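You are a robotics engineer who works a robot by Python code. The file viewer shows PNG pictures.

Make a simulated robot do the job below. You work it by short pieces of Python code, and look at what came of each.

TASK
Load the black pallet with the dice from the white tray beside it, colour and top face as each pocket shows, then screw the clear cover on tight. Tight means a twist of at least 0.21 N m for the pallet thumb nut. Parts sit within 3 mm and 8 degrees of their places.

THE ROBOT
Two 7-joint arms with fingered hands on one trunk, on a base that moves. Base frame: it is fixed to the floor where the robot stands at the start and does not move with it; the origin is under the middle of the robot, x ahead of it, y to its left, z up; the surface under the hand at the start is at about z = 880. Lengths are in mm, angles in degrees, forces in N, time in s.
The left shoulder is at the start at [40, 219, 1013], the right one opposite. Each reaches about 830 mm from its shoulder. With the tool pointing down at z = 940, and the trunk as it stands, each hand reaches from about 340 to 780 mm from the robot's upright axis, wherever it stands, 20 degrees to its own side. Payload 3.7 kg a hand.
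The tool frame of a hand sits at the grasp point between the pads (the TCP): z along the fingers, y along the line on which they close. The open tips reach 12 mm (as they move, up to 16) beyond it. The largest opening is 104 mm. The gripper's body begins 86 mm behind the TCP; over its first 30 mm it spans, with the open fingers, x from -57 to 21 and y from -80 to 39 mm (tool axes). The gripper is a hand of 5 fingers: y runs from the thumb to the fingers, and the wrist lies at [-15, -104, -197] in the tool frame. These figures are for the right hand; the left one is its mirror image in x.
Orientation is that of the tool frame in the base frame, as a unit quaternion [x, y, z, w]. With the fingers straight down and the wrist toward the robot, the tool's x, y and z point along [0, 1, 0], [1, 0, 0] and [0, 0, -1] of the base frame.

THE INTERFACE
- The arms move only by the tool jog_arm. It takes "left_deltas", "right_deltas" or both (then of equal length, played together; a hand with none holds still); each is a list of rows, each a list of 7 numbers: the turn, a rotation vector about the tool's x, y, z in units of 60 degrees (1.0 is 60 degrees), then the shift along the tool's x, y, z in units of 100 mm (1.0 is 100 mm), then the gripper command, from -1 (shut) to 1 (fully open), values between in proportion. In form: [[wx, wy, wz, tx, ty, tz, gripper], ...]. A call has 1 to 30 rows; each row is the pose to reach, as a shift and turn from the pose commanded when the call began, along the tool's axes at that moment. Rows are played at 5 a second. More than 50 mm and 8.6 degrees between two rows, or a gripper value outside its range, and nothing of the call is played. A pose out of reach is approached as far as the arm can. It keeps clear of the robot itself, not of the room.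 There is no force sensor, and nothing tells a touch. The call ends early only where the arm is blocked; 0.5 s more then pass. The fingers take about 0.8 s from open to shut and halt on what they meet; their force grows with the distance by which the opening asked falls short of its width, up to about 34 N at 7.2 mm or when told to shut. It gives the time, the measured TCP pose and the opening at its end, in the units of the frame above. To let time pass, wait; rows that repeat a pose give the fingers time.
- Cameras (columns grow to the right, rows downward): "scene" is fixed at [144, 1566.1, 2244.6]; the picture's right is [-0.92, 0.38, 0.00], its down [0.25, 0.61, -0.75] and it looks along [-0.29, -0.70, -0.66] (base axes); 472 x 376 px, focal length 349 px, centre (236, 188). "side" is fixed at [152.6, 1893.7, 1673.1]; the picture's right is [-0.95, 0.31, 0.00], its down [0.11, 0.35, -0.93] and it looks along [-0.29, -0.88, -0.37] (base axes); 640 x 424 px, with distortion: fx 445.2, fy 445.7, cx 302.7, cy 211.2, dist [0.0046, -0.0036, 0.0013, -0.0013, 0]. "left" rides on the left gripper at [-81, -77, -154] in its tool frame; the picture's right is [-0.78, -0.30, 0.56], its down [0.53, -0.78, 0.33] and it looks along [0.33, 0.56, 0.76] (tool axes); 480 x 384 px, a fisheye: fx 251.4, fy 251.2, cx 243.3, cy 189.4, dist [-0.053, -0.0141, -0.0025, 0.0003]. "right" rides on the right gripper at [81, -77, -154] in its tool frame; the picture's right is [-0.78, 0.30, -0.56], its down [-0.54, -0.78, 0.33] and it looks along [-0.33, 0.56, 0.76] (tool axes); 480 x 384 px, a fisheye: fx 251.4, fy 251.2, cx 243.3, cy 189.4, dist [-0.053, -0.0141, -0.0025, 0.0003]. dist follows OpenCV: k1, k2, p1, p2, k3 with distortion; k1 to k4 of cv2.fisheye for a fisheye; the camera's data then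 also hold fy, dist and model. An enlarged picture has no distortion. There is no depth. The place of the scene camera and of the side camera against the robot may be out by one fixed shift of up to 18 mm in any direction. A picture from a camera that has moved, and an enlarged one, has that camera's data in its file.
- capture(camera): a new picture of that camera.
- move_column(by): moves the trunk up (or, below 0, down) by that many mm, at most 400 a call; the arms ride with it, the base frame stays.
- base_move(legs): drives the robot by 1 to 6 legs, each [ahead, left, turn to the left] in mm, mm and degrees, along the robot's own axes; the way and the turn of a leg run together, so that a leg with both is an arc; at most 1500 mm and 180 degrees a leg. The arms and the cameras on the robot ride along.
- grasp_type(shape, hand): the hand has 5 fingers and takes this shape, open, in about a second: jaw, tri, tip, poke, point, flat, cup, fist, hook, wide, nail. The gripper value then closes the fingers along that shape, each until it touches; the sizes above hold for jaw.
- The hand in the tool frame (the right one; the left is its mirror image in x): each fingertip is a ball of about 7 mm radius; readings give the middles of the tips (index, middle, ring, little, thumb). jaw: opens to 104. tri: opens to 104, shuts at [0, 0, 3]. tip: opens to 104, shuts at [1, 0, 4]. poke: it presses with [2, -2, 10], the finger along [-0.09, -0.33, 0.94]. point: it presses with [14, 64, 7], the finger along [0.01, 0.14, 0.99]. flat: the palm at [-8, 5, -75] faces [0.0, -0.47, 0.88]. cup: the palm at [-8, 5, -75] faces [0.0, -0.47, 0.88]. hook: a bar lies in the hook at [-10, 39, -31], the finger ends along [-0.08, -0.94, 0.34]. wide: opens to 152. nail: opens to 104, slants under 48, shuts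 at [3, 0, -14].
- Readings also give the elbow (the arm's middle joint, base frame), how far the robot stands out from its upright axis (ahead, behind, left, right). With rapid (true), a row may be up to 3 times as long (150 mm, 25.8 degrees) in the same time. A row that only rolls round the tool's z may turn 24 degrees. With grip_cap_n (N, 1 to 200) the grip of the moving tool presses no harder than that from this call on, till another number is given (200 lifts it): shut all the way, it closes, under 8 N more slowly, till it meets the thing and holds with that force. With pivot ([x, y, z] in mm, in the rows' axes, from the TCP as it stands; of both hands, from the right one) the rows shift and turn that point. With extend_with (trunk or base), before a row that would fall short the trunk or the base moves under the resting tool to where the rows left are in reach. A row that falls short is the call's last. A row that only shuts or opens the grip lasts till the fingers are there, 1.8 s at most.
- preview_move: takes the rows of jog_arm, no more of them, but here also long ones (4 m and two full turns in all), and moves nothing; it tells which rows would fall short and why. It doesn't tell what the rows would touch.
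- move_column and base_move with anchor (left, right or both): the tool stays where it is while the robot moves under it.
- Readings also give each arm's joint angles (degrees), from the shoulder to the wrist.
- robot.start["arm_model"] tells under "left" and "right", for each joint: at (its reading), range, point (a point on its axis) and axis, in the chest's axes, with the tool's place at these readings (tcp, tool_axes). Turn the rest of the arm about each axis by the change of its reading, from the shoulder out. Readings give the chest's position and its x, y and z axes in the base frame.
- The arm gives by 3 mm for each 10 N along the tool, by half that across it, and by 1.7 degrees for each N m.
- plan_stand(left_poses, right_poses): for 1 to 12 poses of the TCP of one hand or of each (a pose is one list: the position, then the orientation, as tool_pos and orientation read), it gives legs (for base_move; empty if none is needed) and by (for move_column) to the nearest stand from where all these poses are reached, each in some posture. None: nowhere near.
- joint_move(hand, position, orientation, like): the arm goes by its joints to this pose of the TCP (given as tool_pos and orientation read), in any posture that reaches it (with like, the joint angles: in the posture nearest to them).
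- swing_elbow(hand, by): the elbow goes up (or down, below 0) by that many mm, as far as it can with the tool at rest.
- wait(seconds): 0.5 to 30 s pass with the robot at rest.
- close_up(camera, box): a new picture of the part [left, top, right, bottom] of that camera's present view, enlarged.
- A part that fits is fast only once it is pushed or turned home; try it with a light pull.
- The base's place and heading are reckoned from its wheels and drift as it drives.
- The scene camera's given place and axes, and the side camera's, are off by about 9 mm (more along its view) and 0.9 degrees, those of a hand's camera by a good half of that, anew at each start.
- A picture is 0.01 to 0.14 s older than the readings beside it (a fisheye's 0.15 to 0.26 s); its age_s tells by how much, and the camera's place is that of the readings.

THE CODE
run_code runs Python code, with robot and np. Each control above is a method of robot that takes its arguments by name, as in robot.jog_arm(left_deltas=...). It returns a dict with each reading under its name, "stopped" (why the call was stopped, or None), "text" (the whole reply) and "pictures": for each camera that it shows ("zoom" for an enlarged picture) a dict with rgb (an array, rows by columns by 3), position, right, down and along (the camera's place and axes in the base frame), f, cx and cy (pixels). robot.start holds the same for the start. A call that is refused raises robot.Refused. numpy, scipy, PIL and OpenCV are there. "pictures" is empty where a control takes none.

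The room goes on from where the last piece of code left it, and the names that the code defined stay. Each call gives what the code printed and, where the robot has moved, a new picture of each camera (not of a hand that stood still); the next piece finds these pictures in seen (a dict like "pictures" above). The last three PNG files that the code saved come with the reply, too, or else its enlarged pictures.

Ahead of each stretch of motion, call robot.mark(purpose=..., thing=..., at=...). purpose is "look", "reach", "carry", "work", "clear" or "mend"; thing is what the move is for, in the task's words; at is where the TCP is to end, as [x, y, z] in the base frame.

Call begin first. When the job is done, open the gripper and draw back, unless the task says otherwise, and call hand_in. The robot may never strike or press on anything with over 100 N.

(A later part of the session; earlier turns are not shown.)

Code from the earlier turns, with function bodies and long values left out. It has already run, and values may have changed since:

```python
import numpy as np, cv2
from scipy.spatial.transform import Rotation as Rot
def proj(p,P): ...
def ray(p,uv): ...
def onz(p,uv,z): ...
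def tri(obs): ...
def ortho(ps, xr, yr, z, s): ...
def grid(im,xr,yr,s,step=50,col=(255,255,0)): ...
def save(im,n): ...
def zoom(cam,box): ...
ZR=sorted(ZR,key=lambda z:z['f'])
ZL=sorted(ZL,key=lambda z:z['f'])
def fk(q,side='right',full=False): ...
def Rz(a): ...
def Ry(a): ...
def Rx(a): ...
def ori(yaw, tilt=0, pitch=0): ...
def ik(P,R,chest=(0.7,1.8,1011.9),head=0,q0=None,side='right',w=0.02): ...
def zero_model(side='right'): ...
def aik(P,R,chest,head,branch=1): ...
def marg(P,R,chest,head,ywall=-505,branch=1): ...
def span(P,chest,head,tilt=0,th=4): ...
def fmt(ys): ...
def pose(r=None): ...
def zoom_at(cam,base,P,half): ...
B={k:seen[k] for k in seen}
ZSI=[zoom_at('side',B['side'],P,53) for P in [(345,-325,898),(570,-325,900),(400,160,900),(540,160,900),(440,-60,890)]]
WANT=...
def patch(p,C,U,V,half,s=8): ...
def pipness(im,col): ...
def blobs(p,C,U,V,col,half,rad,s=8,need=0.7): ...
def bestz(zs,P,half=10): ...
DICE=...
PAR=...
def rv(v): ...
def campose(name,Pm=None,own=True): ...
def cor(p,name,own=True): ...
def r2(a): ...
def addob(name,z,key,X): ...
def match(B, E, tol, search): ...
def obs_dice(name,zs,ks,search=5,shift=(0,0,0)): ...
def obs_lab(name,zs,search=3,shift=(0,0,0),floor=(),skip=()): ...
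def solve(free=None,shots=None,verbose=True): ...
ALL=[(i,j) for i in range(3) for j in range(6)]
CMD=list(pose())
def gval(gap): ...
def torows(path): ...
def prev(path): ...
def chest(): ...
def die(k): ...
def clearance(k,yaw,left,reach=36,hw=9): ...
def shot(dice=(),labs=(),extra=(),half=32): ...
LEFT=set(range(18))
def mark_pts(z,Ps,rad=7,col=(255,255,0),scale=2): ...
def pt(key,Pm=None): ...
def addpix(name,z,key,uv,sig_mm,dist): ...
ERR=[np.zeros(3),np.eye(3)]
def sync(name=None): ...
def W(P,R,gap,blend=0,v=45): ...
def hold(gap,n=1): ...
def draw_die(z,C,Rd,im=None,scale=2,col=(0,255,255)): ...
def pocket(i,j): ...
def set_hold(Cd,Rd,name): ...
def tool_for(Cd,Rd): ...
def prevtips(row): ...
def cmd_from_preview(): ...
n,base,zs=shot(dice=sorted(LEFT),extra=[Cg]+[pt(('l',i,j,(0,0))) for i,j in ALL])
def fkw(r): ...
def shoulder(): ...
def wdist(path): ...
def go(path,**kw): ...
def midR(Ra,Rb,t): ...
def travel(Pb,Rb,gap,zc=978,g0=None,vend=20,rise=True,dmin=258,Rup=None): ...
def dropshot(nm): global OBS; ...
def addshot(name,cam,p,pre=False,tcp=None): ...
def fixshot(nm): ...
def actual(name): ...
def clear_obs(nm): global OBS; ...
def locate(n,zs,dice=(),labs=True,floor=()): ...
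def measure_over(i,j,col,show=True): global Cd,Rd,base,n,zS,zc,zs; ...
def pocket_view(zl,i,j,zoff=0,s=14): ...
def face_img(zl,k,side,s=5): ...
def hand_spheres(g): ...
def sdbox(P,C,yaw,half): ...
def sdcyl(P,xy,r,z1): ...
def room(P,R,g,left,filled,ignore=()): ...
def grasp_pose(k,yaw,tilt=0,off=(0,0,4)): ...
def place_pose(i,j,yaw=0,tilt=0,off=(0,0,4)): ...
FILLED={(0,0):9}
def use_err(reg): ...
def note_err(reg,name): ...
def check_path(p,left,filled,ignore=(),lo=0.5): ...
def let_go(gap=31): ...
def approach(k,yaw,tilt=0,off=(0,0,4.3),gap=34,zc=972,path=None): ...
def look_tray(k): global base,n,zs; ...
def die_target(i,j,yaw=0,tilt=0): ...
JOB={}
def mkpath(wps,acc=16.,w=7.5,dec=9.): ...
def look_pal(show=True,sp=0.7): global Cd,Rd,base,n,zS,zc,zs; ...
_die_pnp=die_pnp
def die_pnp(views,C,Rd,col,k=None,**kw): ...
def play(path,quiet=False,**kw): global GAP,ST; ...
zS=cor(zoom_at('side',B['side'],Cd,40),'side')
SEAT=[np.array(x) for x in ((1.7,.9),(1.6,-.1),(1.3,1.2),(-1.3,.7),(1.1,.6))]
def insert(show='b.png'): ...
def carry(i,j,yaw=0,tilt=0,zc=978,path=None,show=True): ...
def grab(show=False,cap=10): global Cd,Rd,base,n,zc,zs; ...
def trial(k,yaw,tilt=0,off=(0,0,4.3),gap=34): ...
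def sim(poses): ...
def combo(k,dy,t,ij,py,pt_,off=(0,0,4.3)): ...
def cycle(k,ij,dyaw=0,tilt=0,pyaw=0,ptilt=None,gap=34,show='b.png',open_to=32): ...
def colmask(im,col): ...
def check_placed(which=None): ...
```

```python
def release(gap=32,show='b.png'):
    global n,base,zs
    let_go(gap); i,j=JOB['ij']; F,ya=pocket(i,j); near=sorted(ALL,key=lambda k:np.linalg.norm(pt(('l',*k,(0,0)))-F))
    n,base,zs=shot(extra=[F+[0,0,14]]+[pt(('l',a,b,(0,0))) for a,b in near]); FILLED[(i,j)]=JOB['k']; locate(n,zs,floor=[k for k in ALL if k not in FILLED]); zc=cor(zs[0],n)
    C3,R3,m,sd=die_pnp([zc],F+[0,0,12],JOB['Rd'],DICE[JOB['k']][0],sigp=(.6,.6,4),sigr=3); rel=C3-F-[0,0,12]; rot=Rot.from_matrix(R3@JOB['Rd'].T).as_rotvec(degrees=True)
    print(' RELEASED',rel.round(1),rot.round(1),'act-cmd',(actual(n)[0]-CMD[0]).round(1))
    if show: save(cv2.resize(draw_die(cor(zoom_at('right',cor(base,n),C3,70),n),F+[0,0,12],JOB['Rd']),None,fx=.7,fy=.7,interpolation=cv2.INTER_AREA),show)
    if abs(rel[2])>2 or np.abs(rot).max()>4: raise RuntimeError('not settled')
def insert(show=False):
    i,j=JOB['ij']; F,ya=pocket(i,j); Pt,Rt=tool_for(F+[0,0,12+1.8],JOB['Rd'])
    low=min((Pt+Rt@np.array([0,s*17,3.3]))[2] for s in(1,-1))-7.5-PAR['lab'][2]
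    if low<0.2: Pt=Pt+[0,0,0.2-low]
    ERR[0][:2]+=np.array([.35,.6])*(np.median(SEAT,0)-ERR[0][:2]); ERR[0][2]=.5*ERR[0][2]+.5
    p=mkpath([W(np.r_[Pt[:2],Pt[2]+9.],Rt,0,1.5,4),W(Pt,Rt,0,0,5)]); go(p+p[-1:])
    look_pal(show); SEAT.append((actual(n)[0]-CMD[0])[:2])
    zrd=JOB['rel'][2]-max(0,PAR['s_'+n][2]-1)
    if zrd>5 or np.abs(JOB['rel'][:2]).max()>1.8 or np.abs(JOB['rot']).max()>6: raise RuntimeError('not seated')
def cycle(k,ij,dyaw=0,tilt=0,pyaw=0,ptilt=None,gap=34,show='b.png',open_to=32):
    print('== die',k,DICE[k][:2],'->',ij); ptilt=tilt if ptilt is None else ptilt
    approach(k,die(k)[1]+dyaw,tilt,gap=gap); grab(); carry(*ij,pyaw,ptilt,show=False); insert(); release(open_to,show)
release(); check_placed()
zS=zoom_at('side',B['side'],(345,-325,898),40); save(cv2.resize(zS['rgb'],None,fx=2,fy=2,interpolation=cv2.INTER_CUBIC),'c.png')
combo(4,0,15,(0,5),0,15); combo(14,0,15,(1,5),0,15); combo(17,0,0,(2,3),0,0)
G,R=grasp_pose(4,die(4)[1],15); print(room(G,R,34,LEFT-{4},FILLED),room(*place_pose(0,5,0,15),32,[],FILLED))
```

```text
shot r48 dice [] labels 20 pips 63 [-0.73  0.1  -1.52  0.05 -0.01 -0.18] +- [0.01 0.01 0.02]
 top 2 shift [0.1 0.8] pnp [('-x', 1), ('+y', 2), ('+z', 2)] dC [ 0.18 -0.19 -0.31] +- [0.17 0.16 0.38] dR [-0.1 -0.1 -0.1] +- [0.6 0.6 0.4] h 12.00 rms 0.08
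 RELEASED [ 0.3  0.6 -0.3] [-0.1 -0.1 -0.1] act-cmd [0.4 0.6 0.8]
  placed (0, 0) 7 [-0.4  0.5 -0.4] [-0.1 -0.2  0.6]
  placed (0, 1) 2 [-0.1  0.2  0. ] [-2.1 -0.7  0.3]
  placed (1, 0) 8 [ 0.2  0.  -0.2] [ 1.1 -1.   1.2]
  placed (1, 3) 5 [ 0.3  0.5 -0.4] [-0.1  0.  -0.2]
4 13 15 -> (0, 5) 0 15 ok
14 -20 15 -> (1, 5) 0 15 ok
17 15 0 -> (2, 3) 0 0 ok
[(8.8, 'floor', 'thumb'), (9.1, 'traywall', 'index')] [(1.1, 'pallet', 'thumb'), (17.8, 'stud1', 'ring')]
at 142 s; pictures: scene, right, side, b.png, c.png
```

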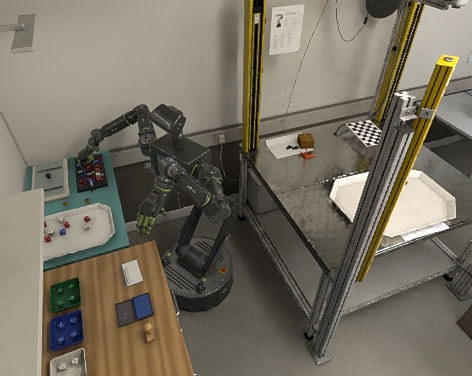

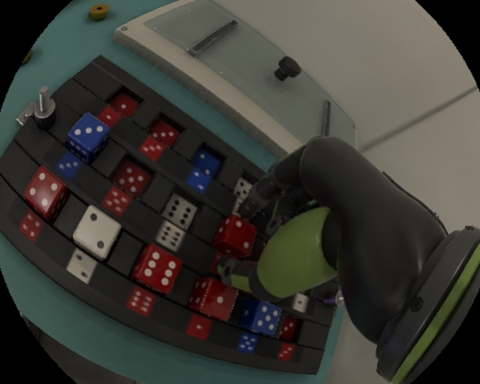

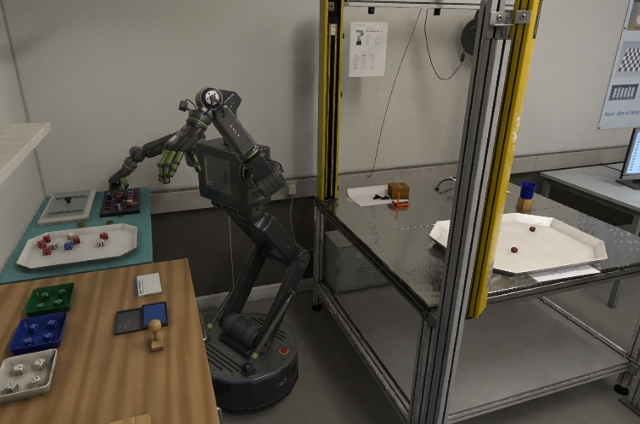

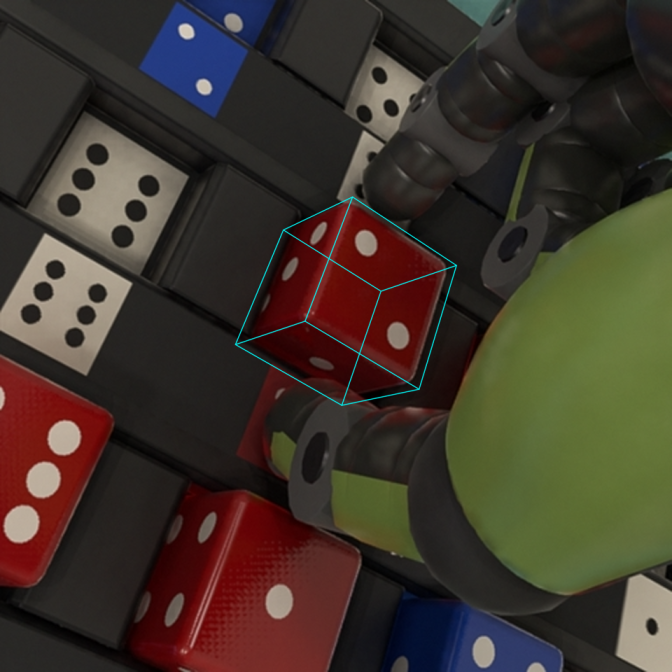

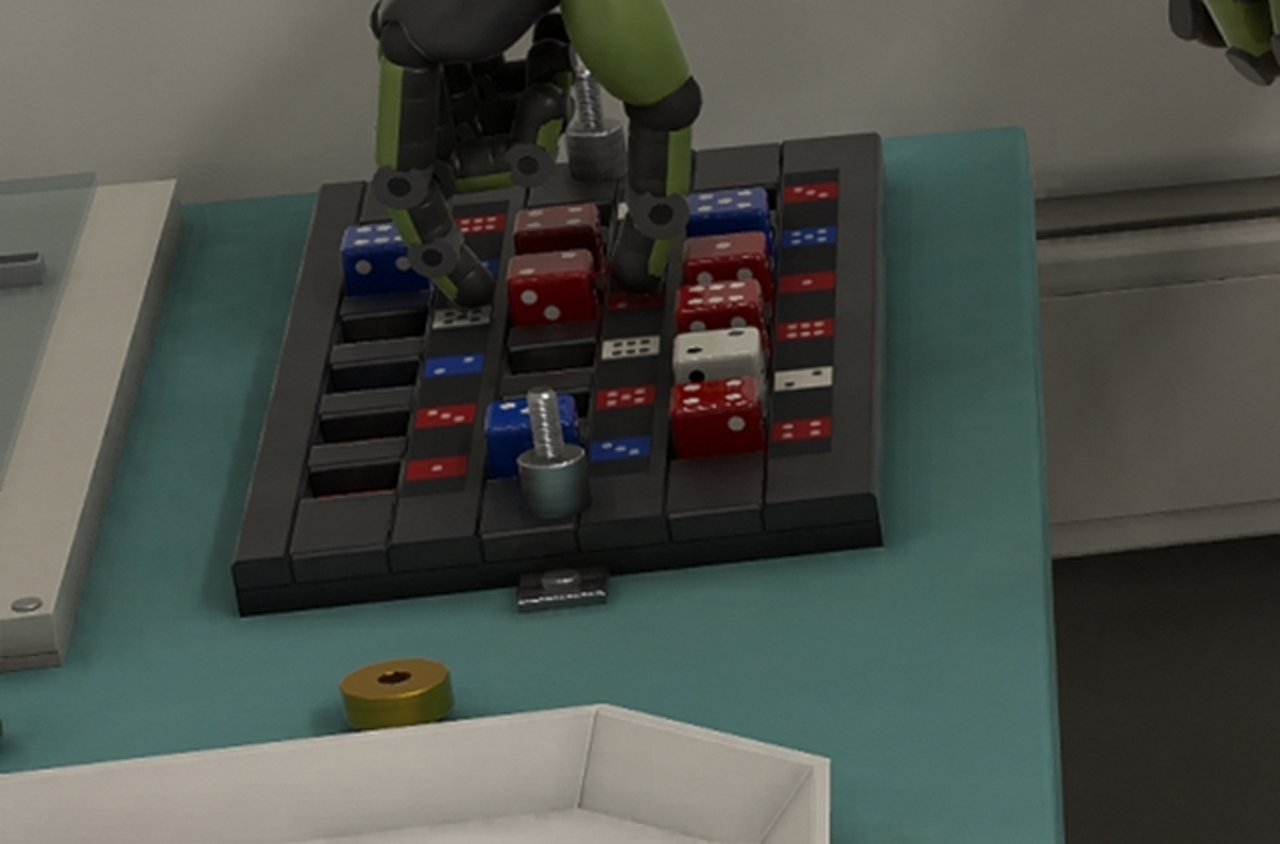

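```python
cycle(4,(0,5),0,16,0)
combo(14,0,15,(1,5),0,15); G,R=grasp_pose(14,die(14)[1],15); print(room(G,R,33,LEFT-{14},FILLED),room(*place_pose(1,5,0,15),32,[],FILLED))
```

```text
== die 4 ('r', 3) -> (0, 5)
 path 17 ((9.7, 'd4', 'thumb'), 15)
t146.7 n18 tcp [605.2  58.1 927.5] err [-1.3  0.1  3. ] [0.1 0.1 0.2] gap 33.9 q [  78   48  -78   71 -134   71 -141] elb [ 298 -148 1120] 
 shot r49 dice [4, 3, 14, 15, 2, 5, 11] labels 0 pips 14 [ 1.22  2.43 -1.31  0.08  0.03 -0.03] +- [0.04 0.03 0.05]
 act-cmd [-0.   1.8  1.3] [-0.02  0.02  0.18]
 top 3 shift [-0. -0.] pnp [('-x', 6), ('+y', 2), ('+z', 3)] dC [-0.02  0.03  0.  ] +- [0.04 0.04 0.05] dR [ 0.  -0.1 -0. ] +- [0.1 0.1 0.1] h 12.00 rms 1.53
t148.9 n4 tcp [606.  57. 905.] err [-0.1  0.2  1.2] [0.2 0.2 0.3] gap 19.8 q [  76   48  -79   70 -135   69 -140] elb [ 296 -144 1113] 
 shot r50 dice [3, 14, 15, 2, 5, 11] labels 0 pips 11 [-0.05  0.41  0.04 -0.04 -0.07 -0.16] +- [0.04 0.03 0.09]
 top 3 shift [ 1.4 -0.8] pnp [('-x', 2), ('+y', 2), ('+z', 3)] dC [-0.77  0.65  0.8 ] +- [0.18 0.17 0.23] dR [-0.2  0.3 -0.8] +- [0.2 0.2 0.2] h 12.00 rms 2.25
 in hand [ 2.4 -0.2  6.5]
 path 20 ((12.9, 'pallet', 'thumb'), 18)
t154.5 n22 tcp [ 305.7 -436.5  922.1] err [ 0.7 -3.5  0. ] [-0.1  0.1  0.1] gap 18.0 q [  50  135  -95  108 -106   14 -160] elb [ -27 -352 1295] 
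 shot r51 dice [] labels 25 pips 80 [-0.17 -0.34  0.8   0.05  0.02 -0.04] +- [0.02 0.02 0.04]
 top 3 shift [0.5 0.3] pnp [('-x', 2), ('+y', 2), ('+z', 3)] dC [ 0.26 -0.44 -0.45] +- [0.15 0.2  0.24] dR [-0.1  0.  -0.4] +- [0.2 0.2 0.2] h 12.00 rms 1.45
 die-pocket [ 0.08 -2.71 12.25] rot [-0.2  0.1 -0.4] act-cmd [ 0.4 -1.9 -0.4]
 act-cmd [ 0.4 -1.9 -0.4] [-0.12  0.06  0.16]
t155.7 n4 tcp [ 303.7 -432.5  911.7] err [-1.  -0.7  0.8] [-0.3  0.1 -0.2] gap 18.0 q [  50  134  -97  108 -114   12 -152] elb [ -22 -354 1296] 
 shot r52 dice [] labels 22 pips 71 [ 1.23 -0.56  0.09  0.05  0.11 -0.06] +- [0.02 0.02 0.04]
 top 3 shift [-0. -0.] pnp [('-x', 2), ('+y', 2), ('+z', 3)] dC [ 0.23 -0.25 -0.31] +- [0.15 0.2  0.23] dR [ 0.1 -0.1  0.1] +- [0.2 0.2 0.2] h 12.00 rms 1.75
 die-pocket [ 0.17 -0.74  2.16] rot [-0.  -0.  -0.3] act-cmd [ 0.7 -0.8  1. ]
 shot r53 dice [] labels 20 pips 68 [ 1.01 -0.51  0.31  0.03  0.11 -0.09] +- [0.02 0.02 0.05]
 top 3 shift [-0.5  0.4] pnp [('-x', 3), ('+y', 1), ('+z', 3)] dC [ 0.06 -0.1  -0.11] +- [0.18 0.29 0.28] dR [ 0.   0.1 -0.1] +- [0.3 0.3 0.2] h 12.00 rms 0.21
 RELEASED [-0.4  0.3 -0.1] [ 0.   0.1 -0.1] act-cmd [ 0.5 -0.9  1.4]
14 -20 15 -> (1, 5) 0 15 ok
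[(3.8, 'd3', 'index'), (8.8, 'floor', 'thumb')] [(1.1, 'pallet', 'thumb'), (4.5, 'p05', 'thumb')]
at 157 s; pictures: scene, right, side, b.png
```

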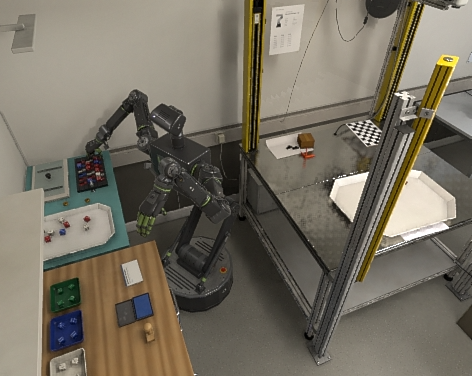

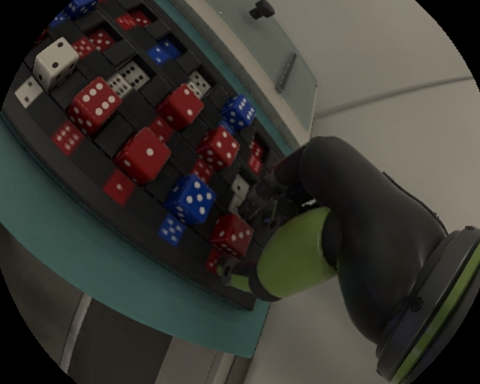

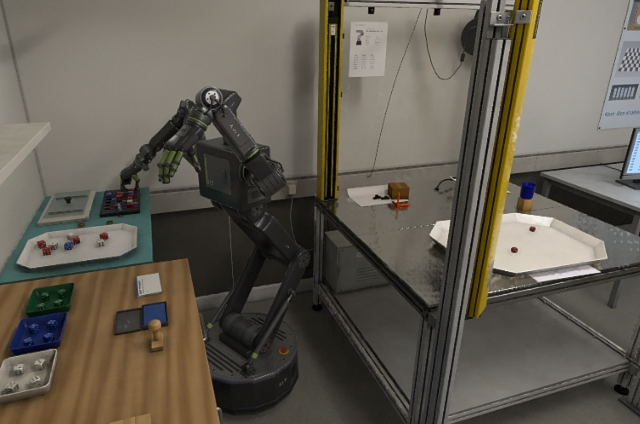

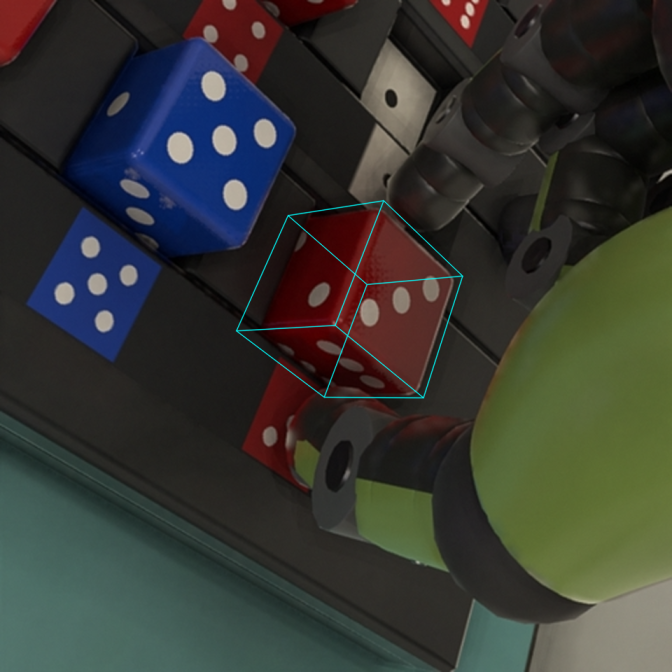

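```python
cycle(14,(1,5),0,14,0,gap=32,show='a.png')
combo(17,0,0,(2,3),0,0)
cycle(17,(2,3),0,0,0)
```

```text
== die 14 ('w', 1) -> (1, 5)
 path 20 ((9.0, 'd14', 'thumb'), 18)
t162.3 n21 tcp [572.9 131.2 923.7] err [ 2.2 -1.3 -0.5] [-0.  -0.1  0.2] gap 30.8 q [  80   28  -77   56 -142   94 -110] elb [ 305  -36 1120] 
 shot r54 dice [14, 2, 11, 5] labels 0 pips 8 [-0.33  1.55  0.38  0.08  0.04 -0.01] +- [0.03 0.08 0.1 ]
 act-cmd [2.  0.6 0.7] [-0.23 -0.12  0.06]
 top 1 shift [-0.  0.] pnp [('-x', 4), ('+y', 3), ('+z', 1)] dC [-0.01  0.01 -0.  ] +- [0.03 0.05 0.05] dR [0.1 0.  1.7] +- [0.2 0.1 0.2] h 12.00 rms 0.15
t164.6 n4 tcp [568.4 132.8 903.1] err [ 0.2  0.1 -1.4] [-0.2 -0.2  0.1] gap 17.4 q [  78   28  -77   57 -142   93 -108] elb [ 304  -36 1106] 
 shot r55 dice [2, 11, 5, 15] labels 0 pips 9 [-0.29 -0.4   1.36 -0.07 -0.09 -0.23] +- [0.02 0.08 0.09]
 top 1 shift [-2.2 -0.3] pnp [('-x', 1), ('+y', 3), ('+z', 1)] dC [-0.    0.59  0.6 ] +- [0.09 0.27 0.31] dR [-0.3 -0.6  2.5] +- [0.3 0.2 0.3] h 12.00 rms 0.41
 in hand [ 2.6 -1.   4.9]
 path 20 ((11.5, 'pallet', 'index'), 18)
t169.7 n22 tcp [ 356.9 -432.5  922. ] err [0.9 1.  1. ] [-0.2 -0.2 -0.1] gap 16.5 q [  76  128  -95  100 -106   38 -168] elb [ -26 -378 1200] 
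 shot r56 dice [] labels 20 pips 82 [-0.34 -1.39  0.8   0.05  0.1  -0.19] +- [0.01 0.01 0.02]
 top 1 shift [0.3 0.5] pnp [('-x', 1), ('+y', 3), ('+z', 1)] dC [ 0.23 -0.56 -0.49] +- [0.17 0.26 0.34] dR [-0.4  0.6 -1.5] +- [0.3 0.2 0.3] h 12.00 rms 0.58
 die-pocket [ 0.74 -1.42 14.73] rot [-0.5  0.4 -1.8] act-cmd [ 1.2 -0.8  1.7]
 act-cmd [ 1.2 -0.8  1.7] [-0.18 -0.1  -0.21]
t171.2 n6 tcp [ 355.  -432.1  910.3] err [-0.3  0.9  1.5] [-0.2 -0.1 -0.1] gap 16.4 q [  77  128  -98   99 -105   35 -171] elb [ -26 -380 1202] 
 shot r57 dice [] labels 21 pips 74 [ 1.69 -1.55  0.01  0.    0.09 -0.07] +- [0.01 0.01 0.03]
 top 1 shift [ 0.1 -0.5] pnp [('-x', 0), ('+y', 3), ('+z', 1)] dC [-0.14  0.21  0.09] +- [0.21 0.26 0.35] dR [0.6 0.4 0.7] +- [0.3 0.3 0.3] h 12.00 rms 0.10
 die-pocket [ 0.46 -0.54  2.55] rot [0.6 0.6 0.8] act-cmd [ 1.6 -0.2  1.6]
 shot r58 dice [] labels 20 pips 74 [ 1.19 -0.95  0.26 -0.01 -0.01 -0.11] +- [0.01 0.01 0.03]
 top 1 shift [-0.7  0.7] pnp [('-x', 1), ('+y', 2), ('+z', 1)] dC [ 0.02 -0.07 -0.1 ] +- [0.16 0.28 0.32] dR [ 0.1  0.1 -0. ] +- [0.4 0.5 0.3] h 12.00 rms 0.10
 RELEASED [-0.7  0.6 -0.1] [ 0.1  0.1 -0. ] act-cmd [0.7 0.5 1.3]
17 15 0 -> (2, 3) 0 0 ok
== die 17 ('w', 5) -> (2, 3)
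 path 19 ((9.6, 'd17', 'thumb'), 17)
t177.7 n20 tcp [400.9 157.6 923.9] err [-0.6 -0.9 -0.6] [-0.1 -0.  -0.2] gap 34.4 q [  61   51  -61  115 -140   90 -110] elb [ 277 -171 1066] 
 shot r59 dice [17, 2] labels 0 pips 6 [ 0.16  0.74 -0.48 -0.01  0.01 -0.06] +- [0.17 0.12 0.34]
 act-cmd [ 0.6  0.9 -0.3] [-0.1   0.06 -0.19]
 top 5 shift [-0. -0.] pnp [('-x', 2), ('+y', 6), ('+z', 5)] dC [-0.01  0.02  0.  ] +- [0.04 0.03 0.05] dR [ 0.1  0.1 -0. ] +- [0.1 0.2 0.1] h 12.00 rms 0.07
t180.0 n4 tcp [400.6 158.1 907. ] err [-0.5 -0.1  1.5] [-0.2  0.3 -0. ] gap 16.9 q [  59   51  -62  115 -141   88 -110] elb [ 272 -171 1060] 
 shot r60 dice [2] labels 0 pips 1 [-0.29 -0.15 -0.49 -0.    0.04 -0.01] +- [0.81 0.43 0.54]
 top 5 shift [-1.5 -0.1] pnp [('-x', 1), ('+y', 6), ('+z', 5)] dC [-0.34  0.34  0.68] +- [0.12 0.07 0.22] dR [ 0.4 -0.4  1.8] +- [0.2 0.2 0.1] h 12.00 rms 0.31
 in hand [ 0.5 -1.5  8.4]
 path 18 ((14.0, 'p13', 'thumb'), 16)
t184.9 n20 tcp [ 405.5 -344.   926.3] err [-0.4  0.2  2.6] [-0.2 -0.1 -0.1] gap 16.9 q [  57  120  -84   99  -88   30 -164] elb [  32 -369 1241] 
 shot r61 dice [] labels 21 pips 73 [ 0.23  0.44 -0.01  0.1   0.05 -0.1 ] +- [0.02 0.01 0.04]
 top 5 shift [0.2 0.4] pnp [('-x', 1), ('+y', 6), ('+z', 5)] dC [-0.14 -0.01 -0.05] +- [0.1  0.1  0.23] dR [ 0.1  0.8 -0.7] +- [0.2 0.2 0.1] h 12.00 rms 0.34
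 die-pocket [-1.18 -0.24 15.15] rot [-0.   0.7 -0.8] act-cmd [-0.2  0.   2. ]
 act-cmd [-0.2  0.   2. ] [-0.2  -0.14 -0.09]
t186.2 n5 tcp [ 406.7 -344.5  912.9] err [ 0.2 -0.2  2.1] [-0.1  0.1 -0. ] gap 17.2 q [  59  119  -87   99  -88   28 -165] elb [  34 -372 1232] 
 shot r62 dice [] labels 18 pips 62 [ 0.32  0.31 -0.41  0.06  0.09 -0.04] +- [0.02 0.01 0.04]
 top 5 shift [0.1 0.4] pnp [('-x', 0), ('+y', 5), ('+z', 5)] dC [-0.09  0.1  -0.07] +- [0.13 0.11 0.25] dR [ 0.6  0.6 -2. ] +- [0.2 0.2 0.2] h 12.00 rms 0.14
 die-pocket [-0.13  0.26  3.1 ] rot [ 0.8  0.9 -2. ] act-cmd [0.1 0.1 2.9]
 shot r63 dice [] labels 17 pips 58 [ 0.79  0.36 -0.8   0.04  0.12 -0.05] +- [0.02 0.01 0.04]
 top 5 shift [0.2 0.3] pnp [('-x', 0), ('+y', 4), ('+z', 5)] dC [-0.02  0.02  0.  ] +- [0.14 0.12 0.27] dR [ 0.1  0.1 -0.8] +- [0.3 0.3 0.2] h 12.00 rms 0.10
 RELEASED [0.2 0.3 0. ] [ 0.1  0.1 -0.8] act-cmd [ 0.5 -0.1  2.3]
at 188 s; pictures: scene, right, side, a.png, b.png
```

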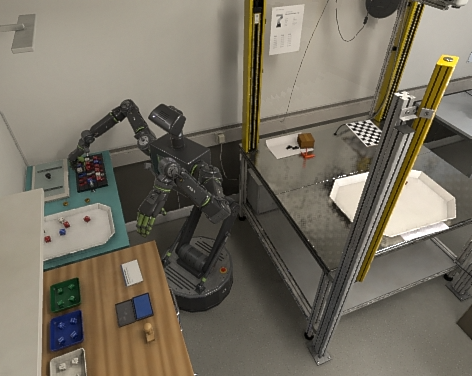

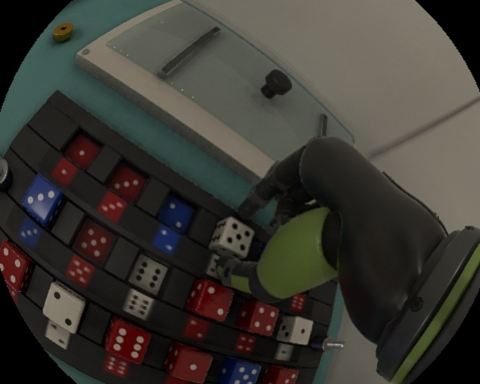

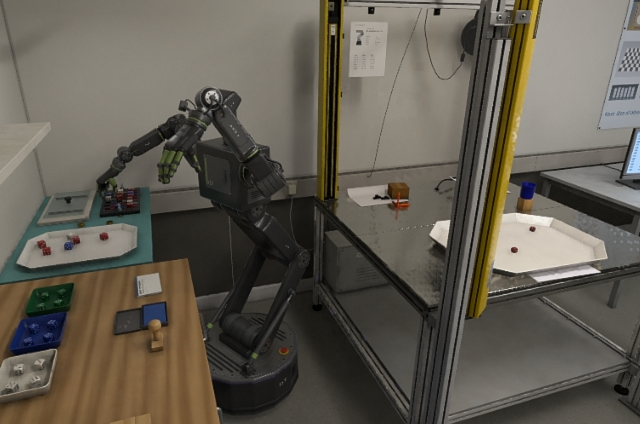

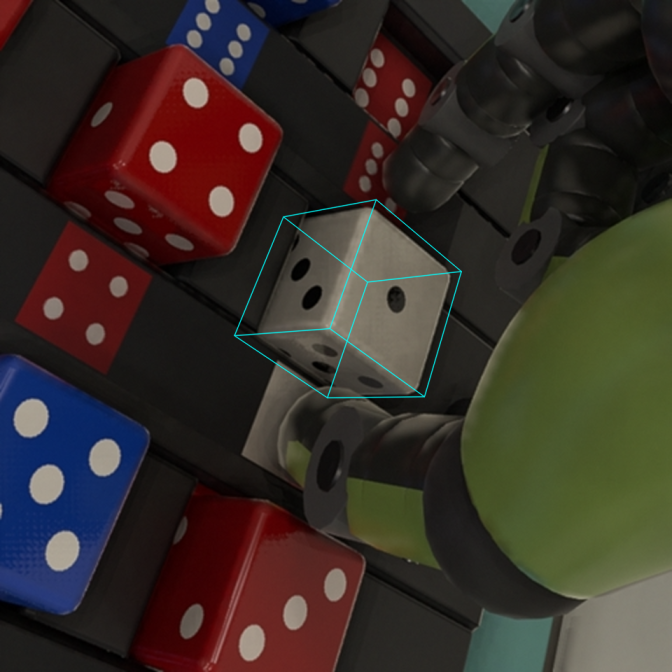

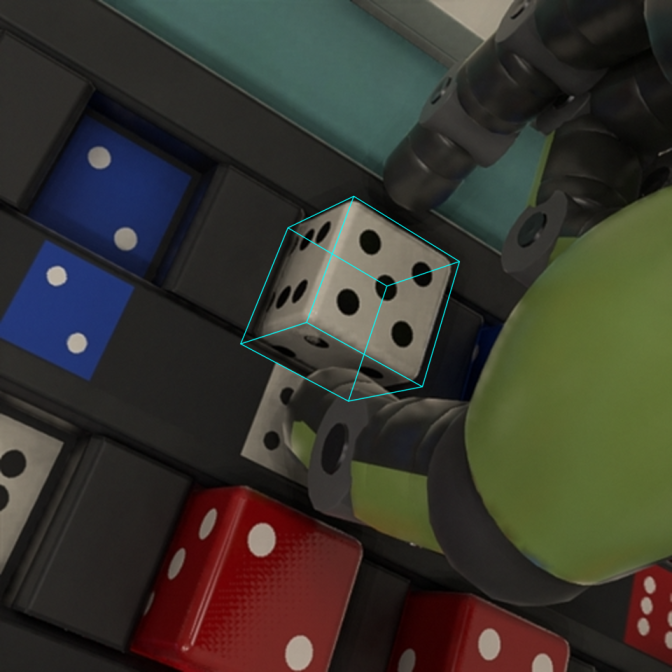

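```python
NRM={3:die(3)[1]+180,5:die(5)[1]+180,6:die(6)[1]+180,11:die(11)[1]-90,15:die(15)[1]-90}
def flip_off(k): return 4.3*Rz(NRM[k])[:,0]+np.array([0,0,2.5])
def flipcombo(k,t,ij,py=0,left=None,filled=None):
    left=(LEFT if left is None else left)-{k}; filled=FILLED if filled is None else filled
    G,R=grasp_pose(k,NRM[k]+90,t,flip_off(k)); P2,R2=place_pose(*ij,py,90+t,2.5*Rz(py)[:,1]+[0,0,4.3])
    print(k,t,ij,py,room(G,R,33,left,filled),room(P2,R2,32,left,filled),sim([(G+[0,0,20],R),(G,R),(P2+[0,0,50],R2),(P2,R2)]))
for t in (-40,-45,-50): flipcombo(3,t,(1,1))
for t in (-30,-35,-40,-45): flipcombo(15,t,(1,2),left=LEFT-{3})
G,R=grasp_pose(15,NRM[15]+90,-42,flip_off(15))
for br in (1,0):
    Q,m,E,Wr=aik(G,R,chest(),30,br)
    for i in np.where(m>0)[0][::2]: print(br,Q[i].round(),round(m[i]),E[i].round())
```

```text
3 -40 (1, 1) 0 [(7.0, 'floor', 'thumb'), (16.1, 'd15', 'little')] [(1.5, 'pallet', 'thumb'), (3.0, 'p01', 'thumb')] ok
3 -45 (1, 1) 0 [(5.9, 'floor', 'little'), (12.1, 'd15', 'little')] [(1.5, 'pallet', 'thumb'), (3.2, 'p01', 'thumb')] ok
3 -50 (1, 1) 0 [(0.4, 'floor', 'little'), (8.2, 'd15', 'palm')] [(1.5, 'pallet', 'thumb'), (3.5, 'p01', 'thumb')] ok
15 -30 (1, 2) 0 [(7.0, 'floor', 'thumb'), (13.9, 'traywall', 'thumb')] [(1.5, 'pallet', 'thumb'), (2.8, 'p02', 'thumb')] per7  row 3, 4, 5, 6, 7, 8, 9, 10, 11, 12, 13, 14, 15, 16 (row 3: joint 7 at its end (1 is at the shoulder); short by 4.0 mm and 1.0 degrees; anoth
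15 -35 (1, 2) 0 [(7.0, 'floor', 'thumb'), (12.8, 'traywall', 'little')] [(1.5, 'pallet', 'thumb'), (2.9, 'p02', 'thumb')] per7  row 3, 4, 5, 6, 7, 8, 9, 10, 11, 12, 13, 14, 15, 16 (row 3: joint 7 at its end (1 is at the shoulder); short by 40.0 mm and 6.0 degrees; anot
15 -40 (1, 2) 0 [(7.0, 'floor', 'thumb'), (8.2, 'traywall', 'little')] [(1.5, 'pallet', 'thumb'), (3.0, 'p02', 'thumb')] per7  row 2, 3, 4, 5, 6, 7, 8, 9, 10, 11, 12, 13, 14, 15, 16 (row 2: joint 7 at its end (1 is at the shoulder); short by 7.0 mm and 1.0 degrees; an
15 -45 (1, 2) 0 [(3.1, 'traywall', 'little'), (5.9, 'floor', 'little')] [(1.5, 'pallet', 'thumb'), (3.2, 'p02', 'thumb')] per7  row 2, 3, 4, 5, 6, 7, 8, 9, 10, 11, 12, 13, 14, 15, 16 (row 2: joint 7 at its end (1 is at the shoulder); short by 31.0 mm and 5.0 degrees; a
1 [  52.   29.   21.   43. -126.   99.  152.] 16 [ 268.  -91. 1008.]
1 [  53.   26.   28.   43. -133.  102.  150.] 13 [ 269.  -78. 1009.]
1 [  55.   24.   35.   43. -141.  104.  148.] 11 [ 271.  -66. 1011.]
1 [  56.   22.   41.   43. -149.  106.  145.] 9 [ 273.  -54. 1016.]
1 [  58.   20.   48.   43. -158.  107.  142.] 6 [ 275.  -43. 1021.]
1 [ 72.  14.  82.  43. 161. 107. 126.] 3 [ 290.   -4. 1070.]
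1 [ 74.  13.  89.  43. 152. 106. 124.] 9 [ 292.   -2. 1083.]
1 [ 77.  14.  96.  43. 144. 104. 121.] 11 [ 295.   -0. 1095.]
1 [ 80.  14. 102.  43. 136. 103. 118.] 12 [ 298.   -1. 1108.]
1 [ 83.  15. 109.  43. 128. 100. 116.] 15 [ 301.   -4. 1121.]
1 [ 86.  16. 116.  43. 121.  98. 115.] 17 [ 303.   -8. 1133.]
1 [ 88.  17. 123.  43. 113.  95. 113.] 20 [ 305.  -14. 1144.]
1 [ 91.  19. 129.  43. 106.  92. 112.] 18 [ 307.  -21. 1155.]
1 [ 93.  21. 136.  43.  98.  89. 112.] 11 [ 308.  -30. 1164.]
1 [ 95.  23. 143.  43.  91.  86. 111.] 4 [ 309.  -40. 1172.]
1 [  95.   48. -145.   43.   15.   64.  128.] 2 [ 298. -154. 1168.]
1 [  93.   50. -135.   43.    6.   64.  131.] 12 [ 295. -163. 1159.]
1 [  89.   52. -125.   43.   -3.   64.  135.] 22 [ 292. -171. 1149.]
1 [  85.   53. -115.   43.  -12.   64.  138.] 32 [ 289. -177. 1138.]
1 [  81.   54. -104.   43.  -20.   65.  141.] 31 [ 286. -182. 1127.]
1 [ 76.  55. -92.  43. -29.  66. 144.] 28 [ 283. -185. 1114.]
1 [ 71.  55. -81.  43. -38.  68. 147.] 25 [ 281. -186. 1102.]
1 [ 66.  54. -69.  43. -46.  70. 150.] 22 [ 278. -185. 1089.]
1 [ 62.  53. -59.  43. -54.  72. 152.] 20 [ 275. -183. 1077.]
1 [ 59.  51. -48.  43. -62.  75. 153.] 19 [ 273. -178. 1064.]
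1 [ 56.  49. -38.  43. -70.  78. 155.] 17 [ 271. -173. 1053.]
1 [ 53.  46. -29.  43. -77.  81. 156.] 16 [ 269. -165. 1043.]
1 [ 52.  44. -21.  43. -85.  84. 156.] 16 [ 268. -156. 1033.]
1 [ 50.  41. -12.  43. -92.  87. 156.] 16 [ 267. -146. 1025.]
1 [ 50.  38.  -4.  43. -99.  90. 156.] 16 [ 267. -135. 1018.]
1 [  50.   36.    3.   43. -107.   93.  155.] 17 [ 267. -123. 1013.]
1 [  50.   33.   10.   43. -114.   95.  154.] 18 [ 267. -111. 1010.]
1 [  51.   30.   17.   43. -122.   98.  153.] 17 [ 268.  -98. 1008.]
0 [ 52.  29.  21.  43.  54. -99. -28.] 16 [ 268.  -91. 1008.]
0 [  53.   26.   28.   43.   47. -102.  -30.] 13 [ 269.  -78. 1009.]
0 [  55.   24.   35.   43.   39. -104.  -32.] 11 [ 271.  -66. 1011.]
0 [  56.   22.   41.   43.   31. -106.  -35.] 9 [ 273.  -54. 1016.]
0 [  58.   20.   48.   43.   22. -107.  -38.] 8 [ 275.  -43. 1021.]
0 [  61.   18.   55.   43.   14. -108.  -41.] 7 [ 278.  -32. 1029.]
0 [  63.   16.   62.   43.    6. -108.  -44.] 7 [ 281.  -23. 1038.]
0 [  66.   15.   68.   43.   -3. -108.  -47.] 7 [ 284.  -15. 1048.]
0 [  69.   14.   75.   43.  -11. -108.  -50.] 7 [ 287.   -9. 1059.]
0 [  72.   14.   82.   43.  -19. -107.  -54.] 8 [ 290.   -4. 1070.]
0 [  74.   13.   89.   43.  -28. -106.  -56.] 9 [ 292.   -2. 1083.]
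0 [  77.   14.   96.   43.  -36. -104.  -59.] 11 [ 295.   -0. 1095.]
0 [  80.   14.  102.   43.  -44. -103.  -62.] 12 [ 298.   -1. 1108.]
0 [  83.   15.  109.   43.  -52. -100.  -64.] 15 [ 301.   -4. 1121.]
0 [ 86.  16. 116.  43. -59. -98. -65.] 17 [ 303.   -8. 1133.]
0 [ 88.  17. 123.  43. -67. -95. -67.] 20 [ 305.  -14. 1144.]
0 [ 91.  19. 129.  43. -74. -92. -68.] 18 [ 307.  -21. 1155.]
0 [ 93.  21. 136.  43. -82. -89. -68.] 11 [ 308.  -30. 1164.]
0 [ 95.  23. 143.  43. -89. -86. -69.] 4 [ 309.  -40. 1172.]
0 [  83.   54. -109.   43.  164.  -64.  -40.] 0 [ 288. -180. 1133.]
0 [ 78.  55. -98.  43. 155. -66. -37.] 9 [ 285. -183. 1121.]
0 [ 73.  55. -86.  43. 147. -67. -34.] 17 [ 282. -185. 1108.]
0 [ 69.  54. -75.  43. 138. -69. -32.] 26 [ 279. -186. 1095.]
0 [ 64.  53. -64.  43. 130. -71. -29.] 34 [ 277. -184. 1083.]
0 [ 60.  52. -53.  43. 122. -74. -27.] 41 [ 274. -181. 1070.]
0 [ 57.  50. -43.  43. 114. -76. -26.] 39 [ 272. -176. 1059.]
0 [ 54.  48. -34.  43. 107. -79. -25.] 36 [ 270. -169. 1048.]
0 [ 52.  45. -25.  43.  99. -82. -24.] 33 [ 269. -161. 1038.]
0 [ 51.  43. -16.  43.  92. -85. -24.] 30 [ 268. -151. 1029.]
0 [ 50.  40.  -8.  43.  84. -88. -24.] 27 [ 267. -141. 1021.]
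0 [ 50.  37.  -1.  43.  77. -91. -24.] 24 [ 267. -129. 1016.]
0 [ 50.  34.   7.  43.  69. -94. -25.] 21 [ 267. -117. 1011.]
0 [ 51.  31.  14.  43.  62. -97. -27.] 18 [ 267. -104. 1009.]
at 188 s; pictures: scene, side
```

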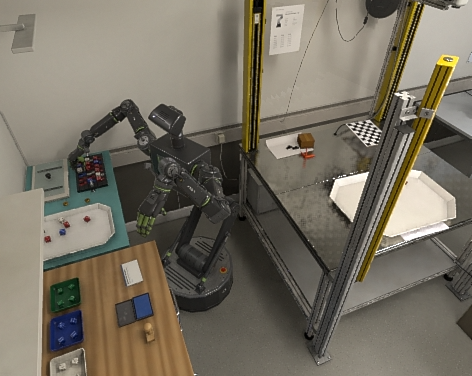

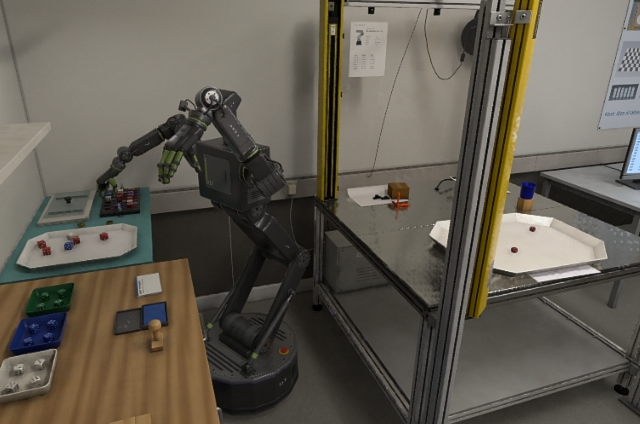

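```python
approach(3,NRM[3]+90,-43,flip_off(3),gap=33,zc=975)
save(cv2.resize(cor(zoom_at('right',cor(base,n),die(3)[0],70),n)['rgb'],None,fx=1.5,fy=1.5),'a.png')
zS=zoom_at('side',B['side'],die(3)[0]+[-30,0,15],45); save(cv2.resize(zS['rgb'],None,fx=2,fy=2,interpolation=cv2.INTER_CUBIC),'b.png')
```

```text
path 18 ((7.9, 'd3', 'thumb'), 16)
t192.2 n19 tcp [610.8  96.3 920.3] err [ 1.  -2.1 -1.4] [-0.4 -0.2 -0. ] gap 32.8 q [  71   45  -80   82 -158   84  -30] elb [ 295 -136 1090] 
 shot r64 dice [3, 2, 5] labels 0 pips 5 [ 0.01  2.22 -0.13 -0.    0.04 -0.09] +- [0.06 0.05 0.11]
 act-cmd [ 0.5  2.1 -0.9] [-0.42 -0.06  0.07]
 top 1 shift [-0. -0.] pnp [('+y', 1), ('+z', 1)] dC [-0.15 -0.12  0.  ] +- [0.21 0.22 0.05] dR [-0.6  0.5  3. ] +- [1.  1.  0.6] h 12.00 rms 0.59
at 192 s; pictures: scene, right, side, a.png, b.png
```

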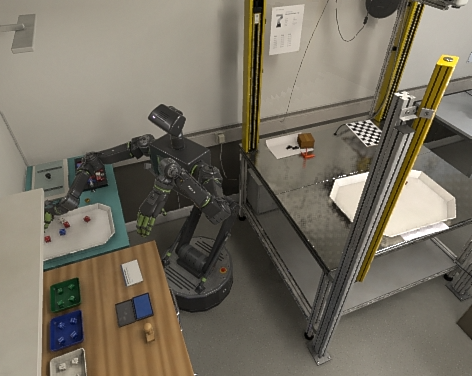

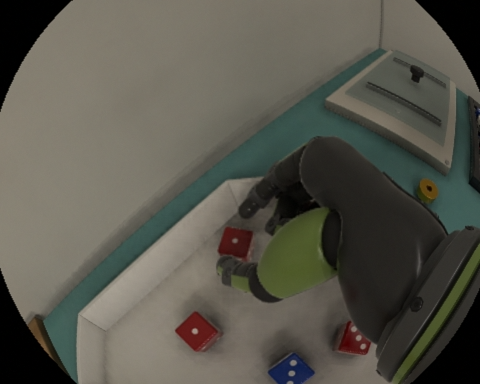

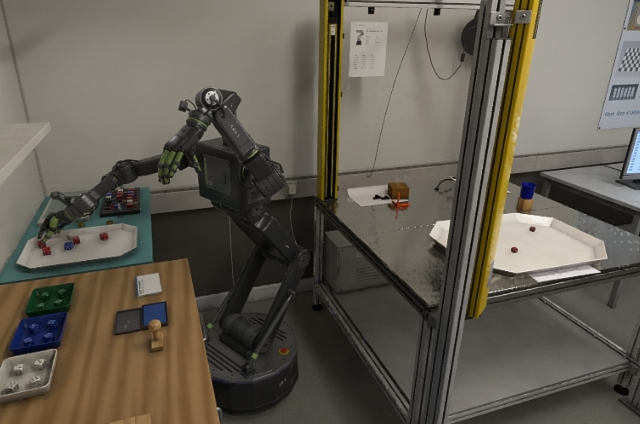

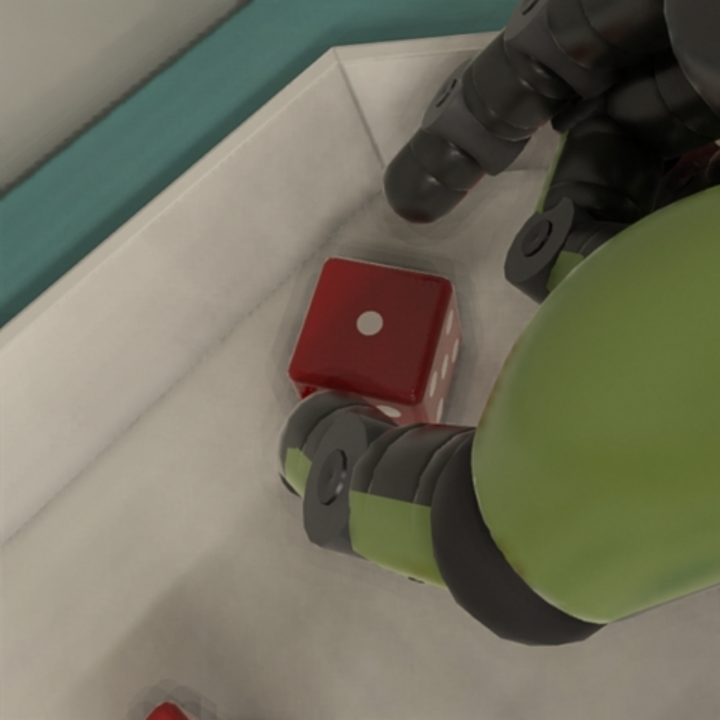

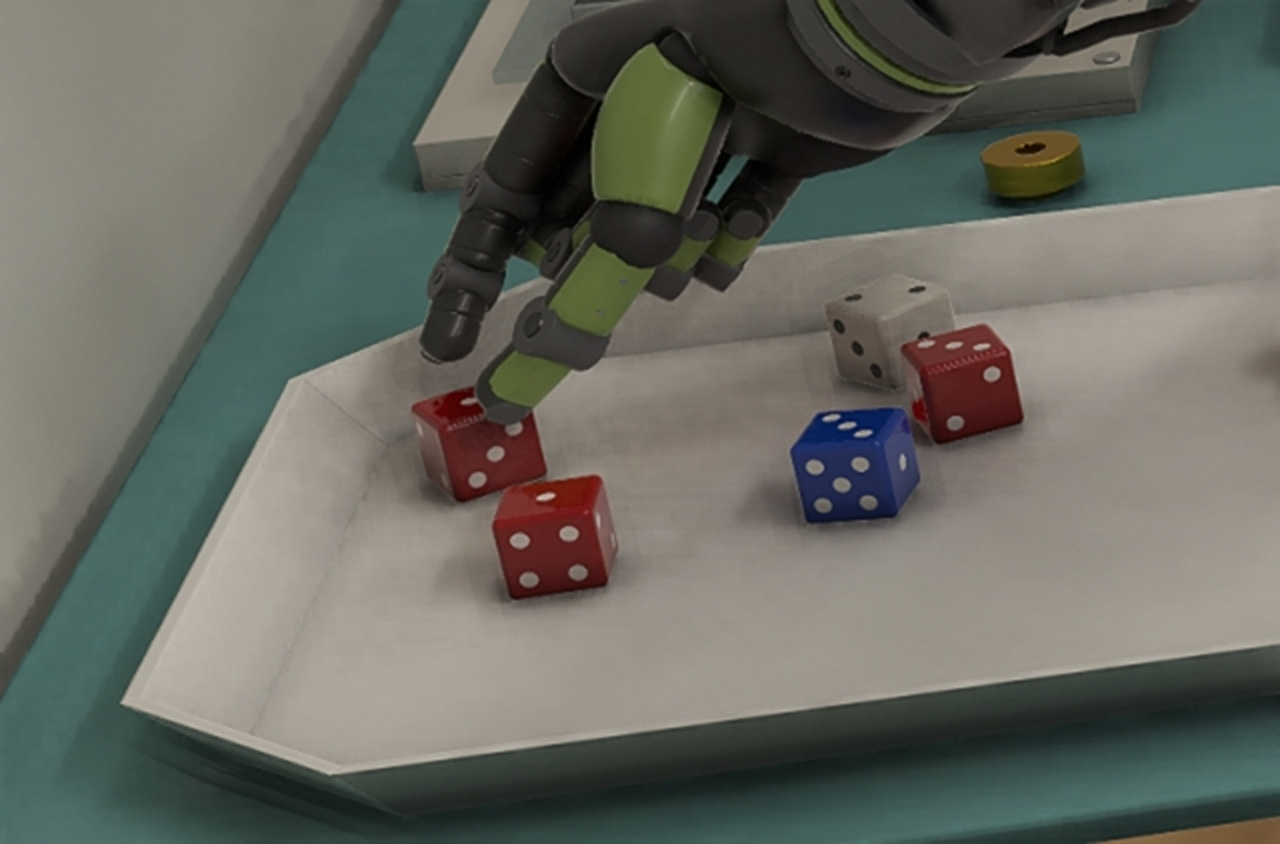

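```python
for k in (3,2):
    C,a=die(k); vs=[bestz([cor(z,nm) for z in Z],C,14) for Z,nm in ((ZR,'r0'),(ZL,'l0'),(ZSI,'side'))]
    C2,R2,m,sd=_die_pnp([v for v in vs if v is not None],C-[0,0,12],Rz(a),'r',sigp=(.5,.5,.1),sigr=3)
    PAR['d%d'%k][2]=np.degrees(np.arctan2(R2[1,0],R2[0,0])); print(k,a,PAR['d%d'%k])
NRM[3]=die(3)[1]+180; JOB['yaw']=NRM[3]+90; JOB['off']=flip_off(3)
_blobs=blobs
def blobs(p,C,U,V,col,half,rad,s=8,need=0.7):
    return _blobs(p,C,U,V,col,half,rad,s,need if need!=0.7 else 0.45)
ERR[0][1]-=1.0
grab(show=True)
zS=zoom_at('side',B['side'],die(3)[0]+[-30,0,15],45); save(cv2.resize(zS['rgb'],None,fx=2,fy=2,interpolation=cv2.INTER_CUBIC),'b.png')
```

```text
pnp [('-x', 5), ('+z', 1), ('+y', 3), ('+z', 1), ('+x', 1), ('+y', 3), ('+z', 1)] dC [0.01 0.02 0.02] +- [0.07 0.09 0.07] dR [ 0.  -0.1  2.6] +- [0.4 0.4 0.4] h 12.00 rms 0.18
3 27.0 [615.804 102.791  29.56 ]
 pnp [('-x', 2), ('-y', 3), ('+z', 1), ('-x', 2), ('+z', 1), ('+y', 4), ('+z', 1)] dC [0.07 0.18 0.09] +- [0.07 0.09 0.08] dR [ 0.2 -0.   1.2] +- [0.5 0.4 0.4] h 12.00 rms 0.33
2 2.0 [584.71  173.452   3.171]
t194.6 n5 tcp [609.4  96.8 903. ] err [-0.4 -1.1 -0.2] [-0.2 -0.2 -0.2] gap 18.8 q [  69   46  -80   81 -159   80  -30] elb [ 290 -141 1081] 
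 shot r65 dice [2, 5] labels 0 pips 4 [ 0.33  1.87 -0.73 -0.01 -0.03 -0.09] +- [0.08 0.08 0.26]
 top 1 shift [ 0.2 -0. ] pnp [('+y', 0), ('+z', 1)] dC [-0. -0.  0.] +- [0.47 0.42 0.49] dR [ 0. -0.  0.] +- [1.9 1.9 2. ] h 12.00 rms 0.00
 in hand [ 0.8 -0.6  8.3]
at 195 s; pictures: scene, right, side, c.png, b.png
```

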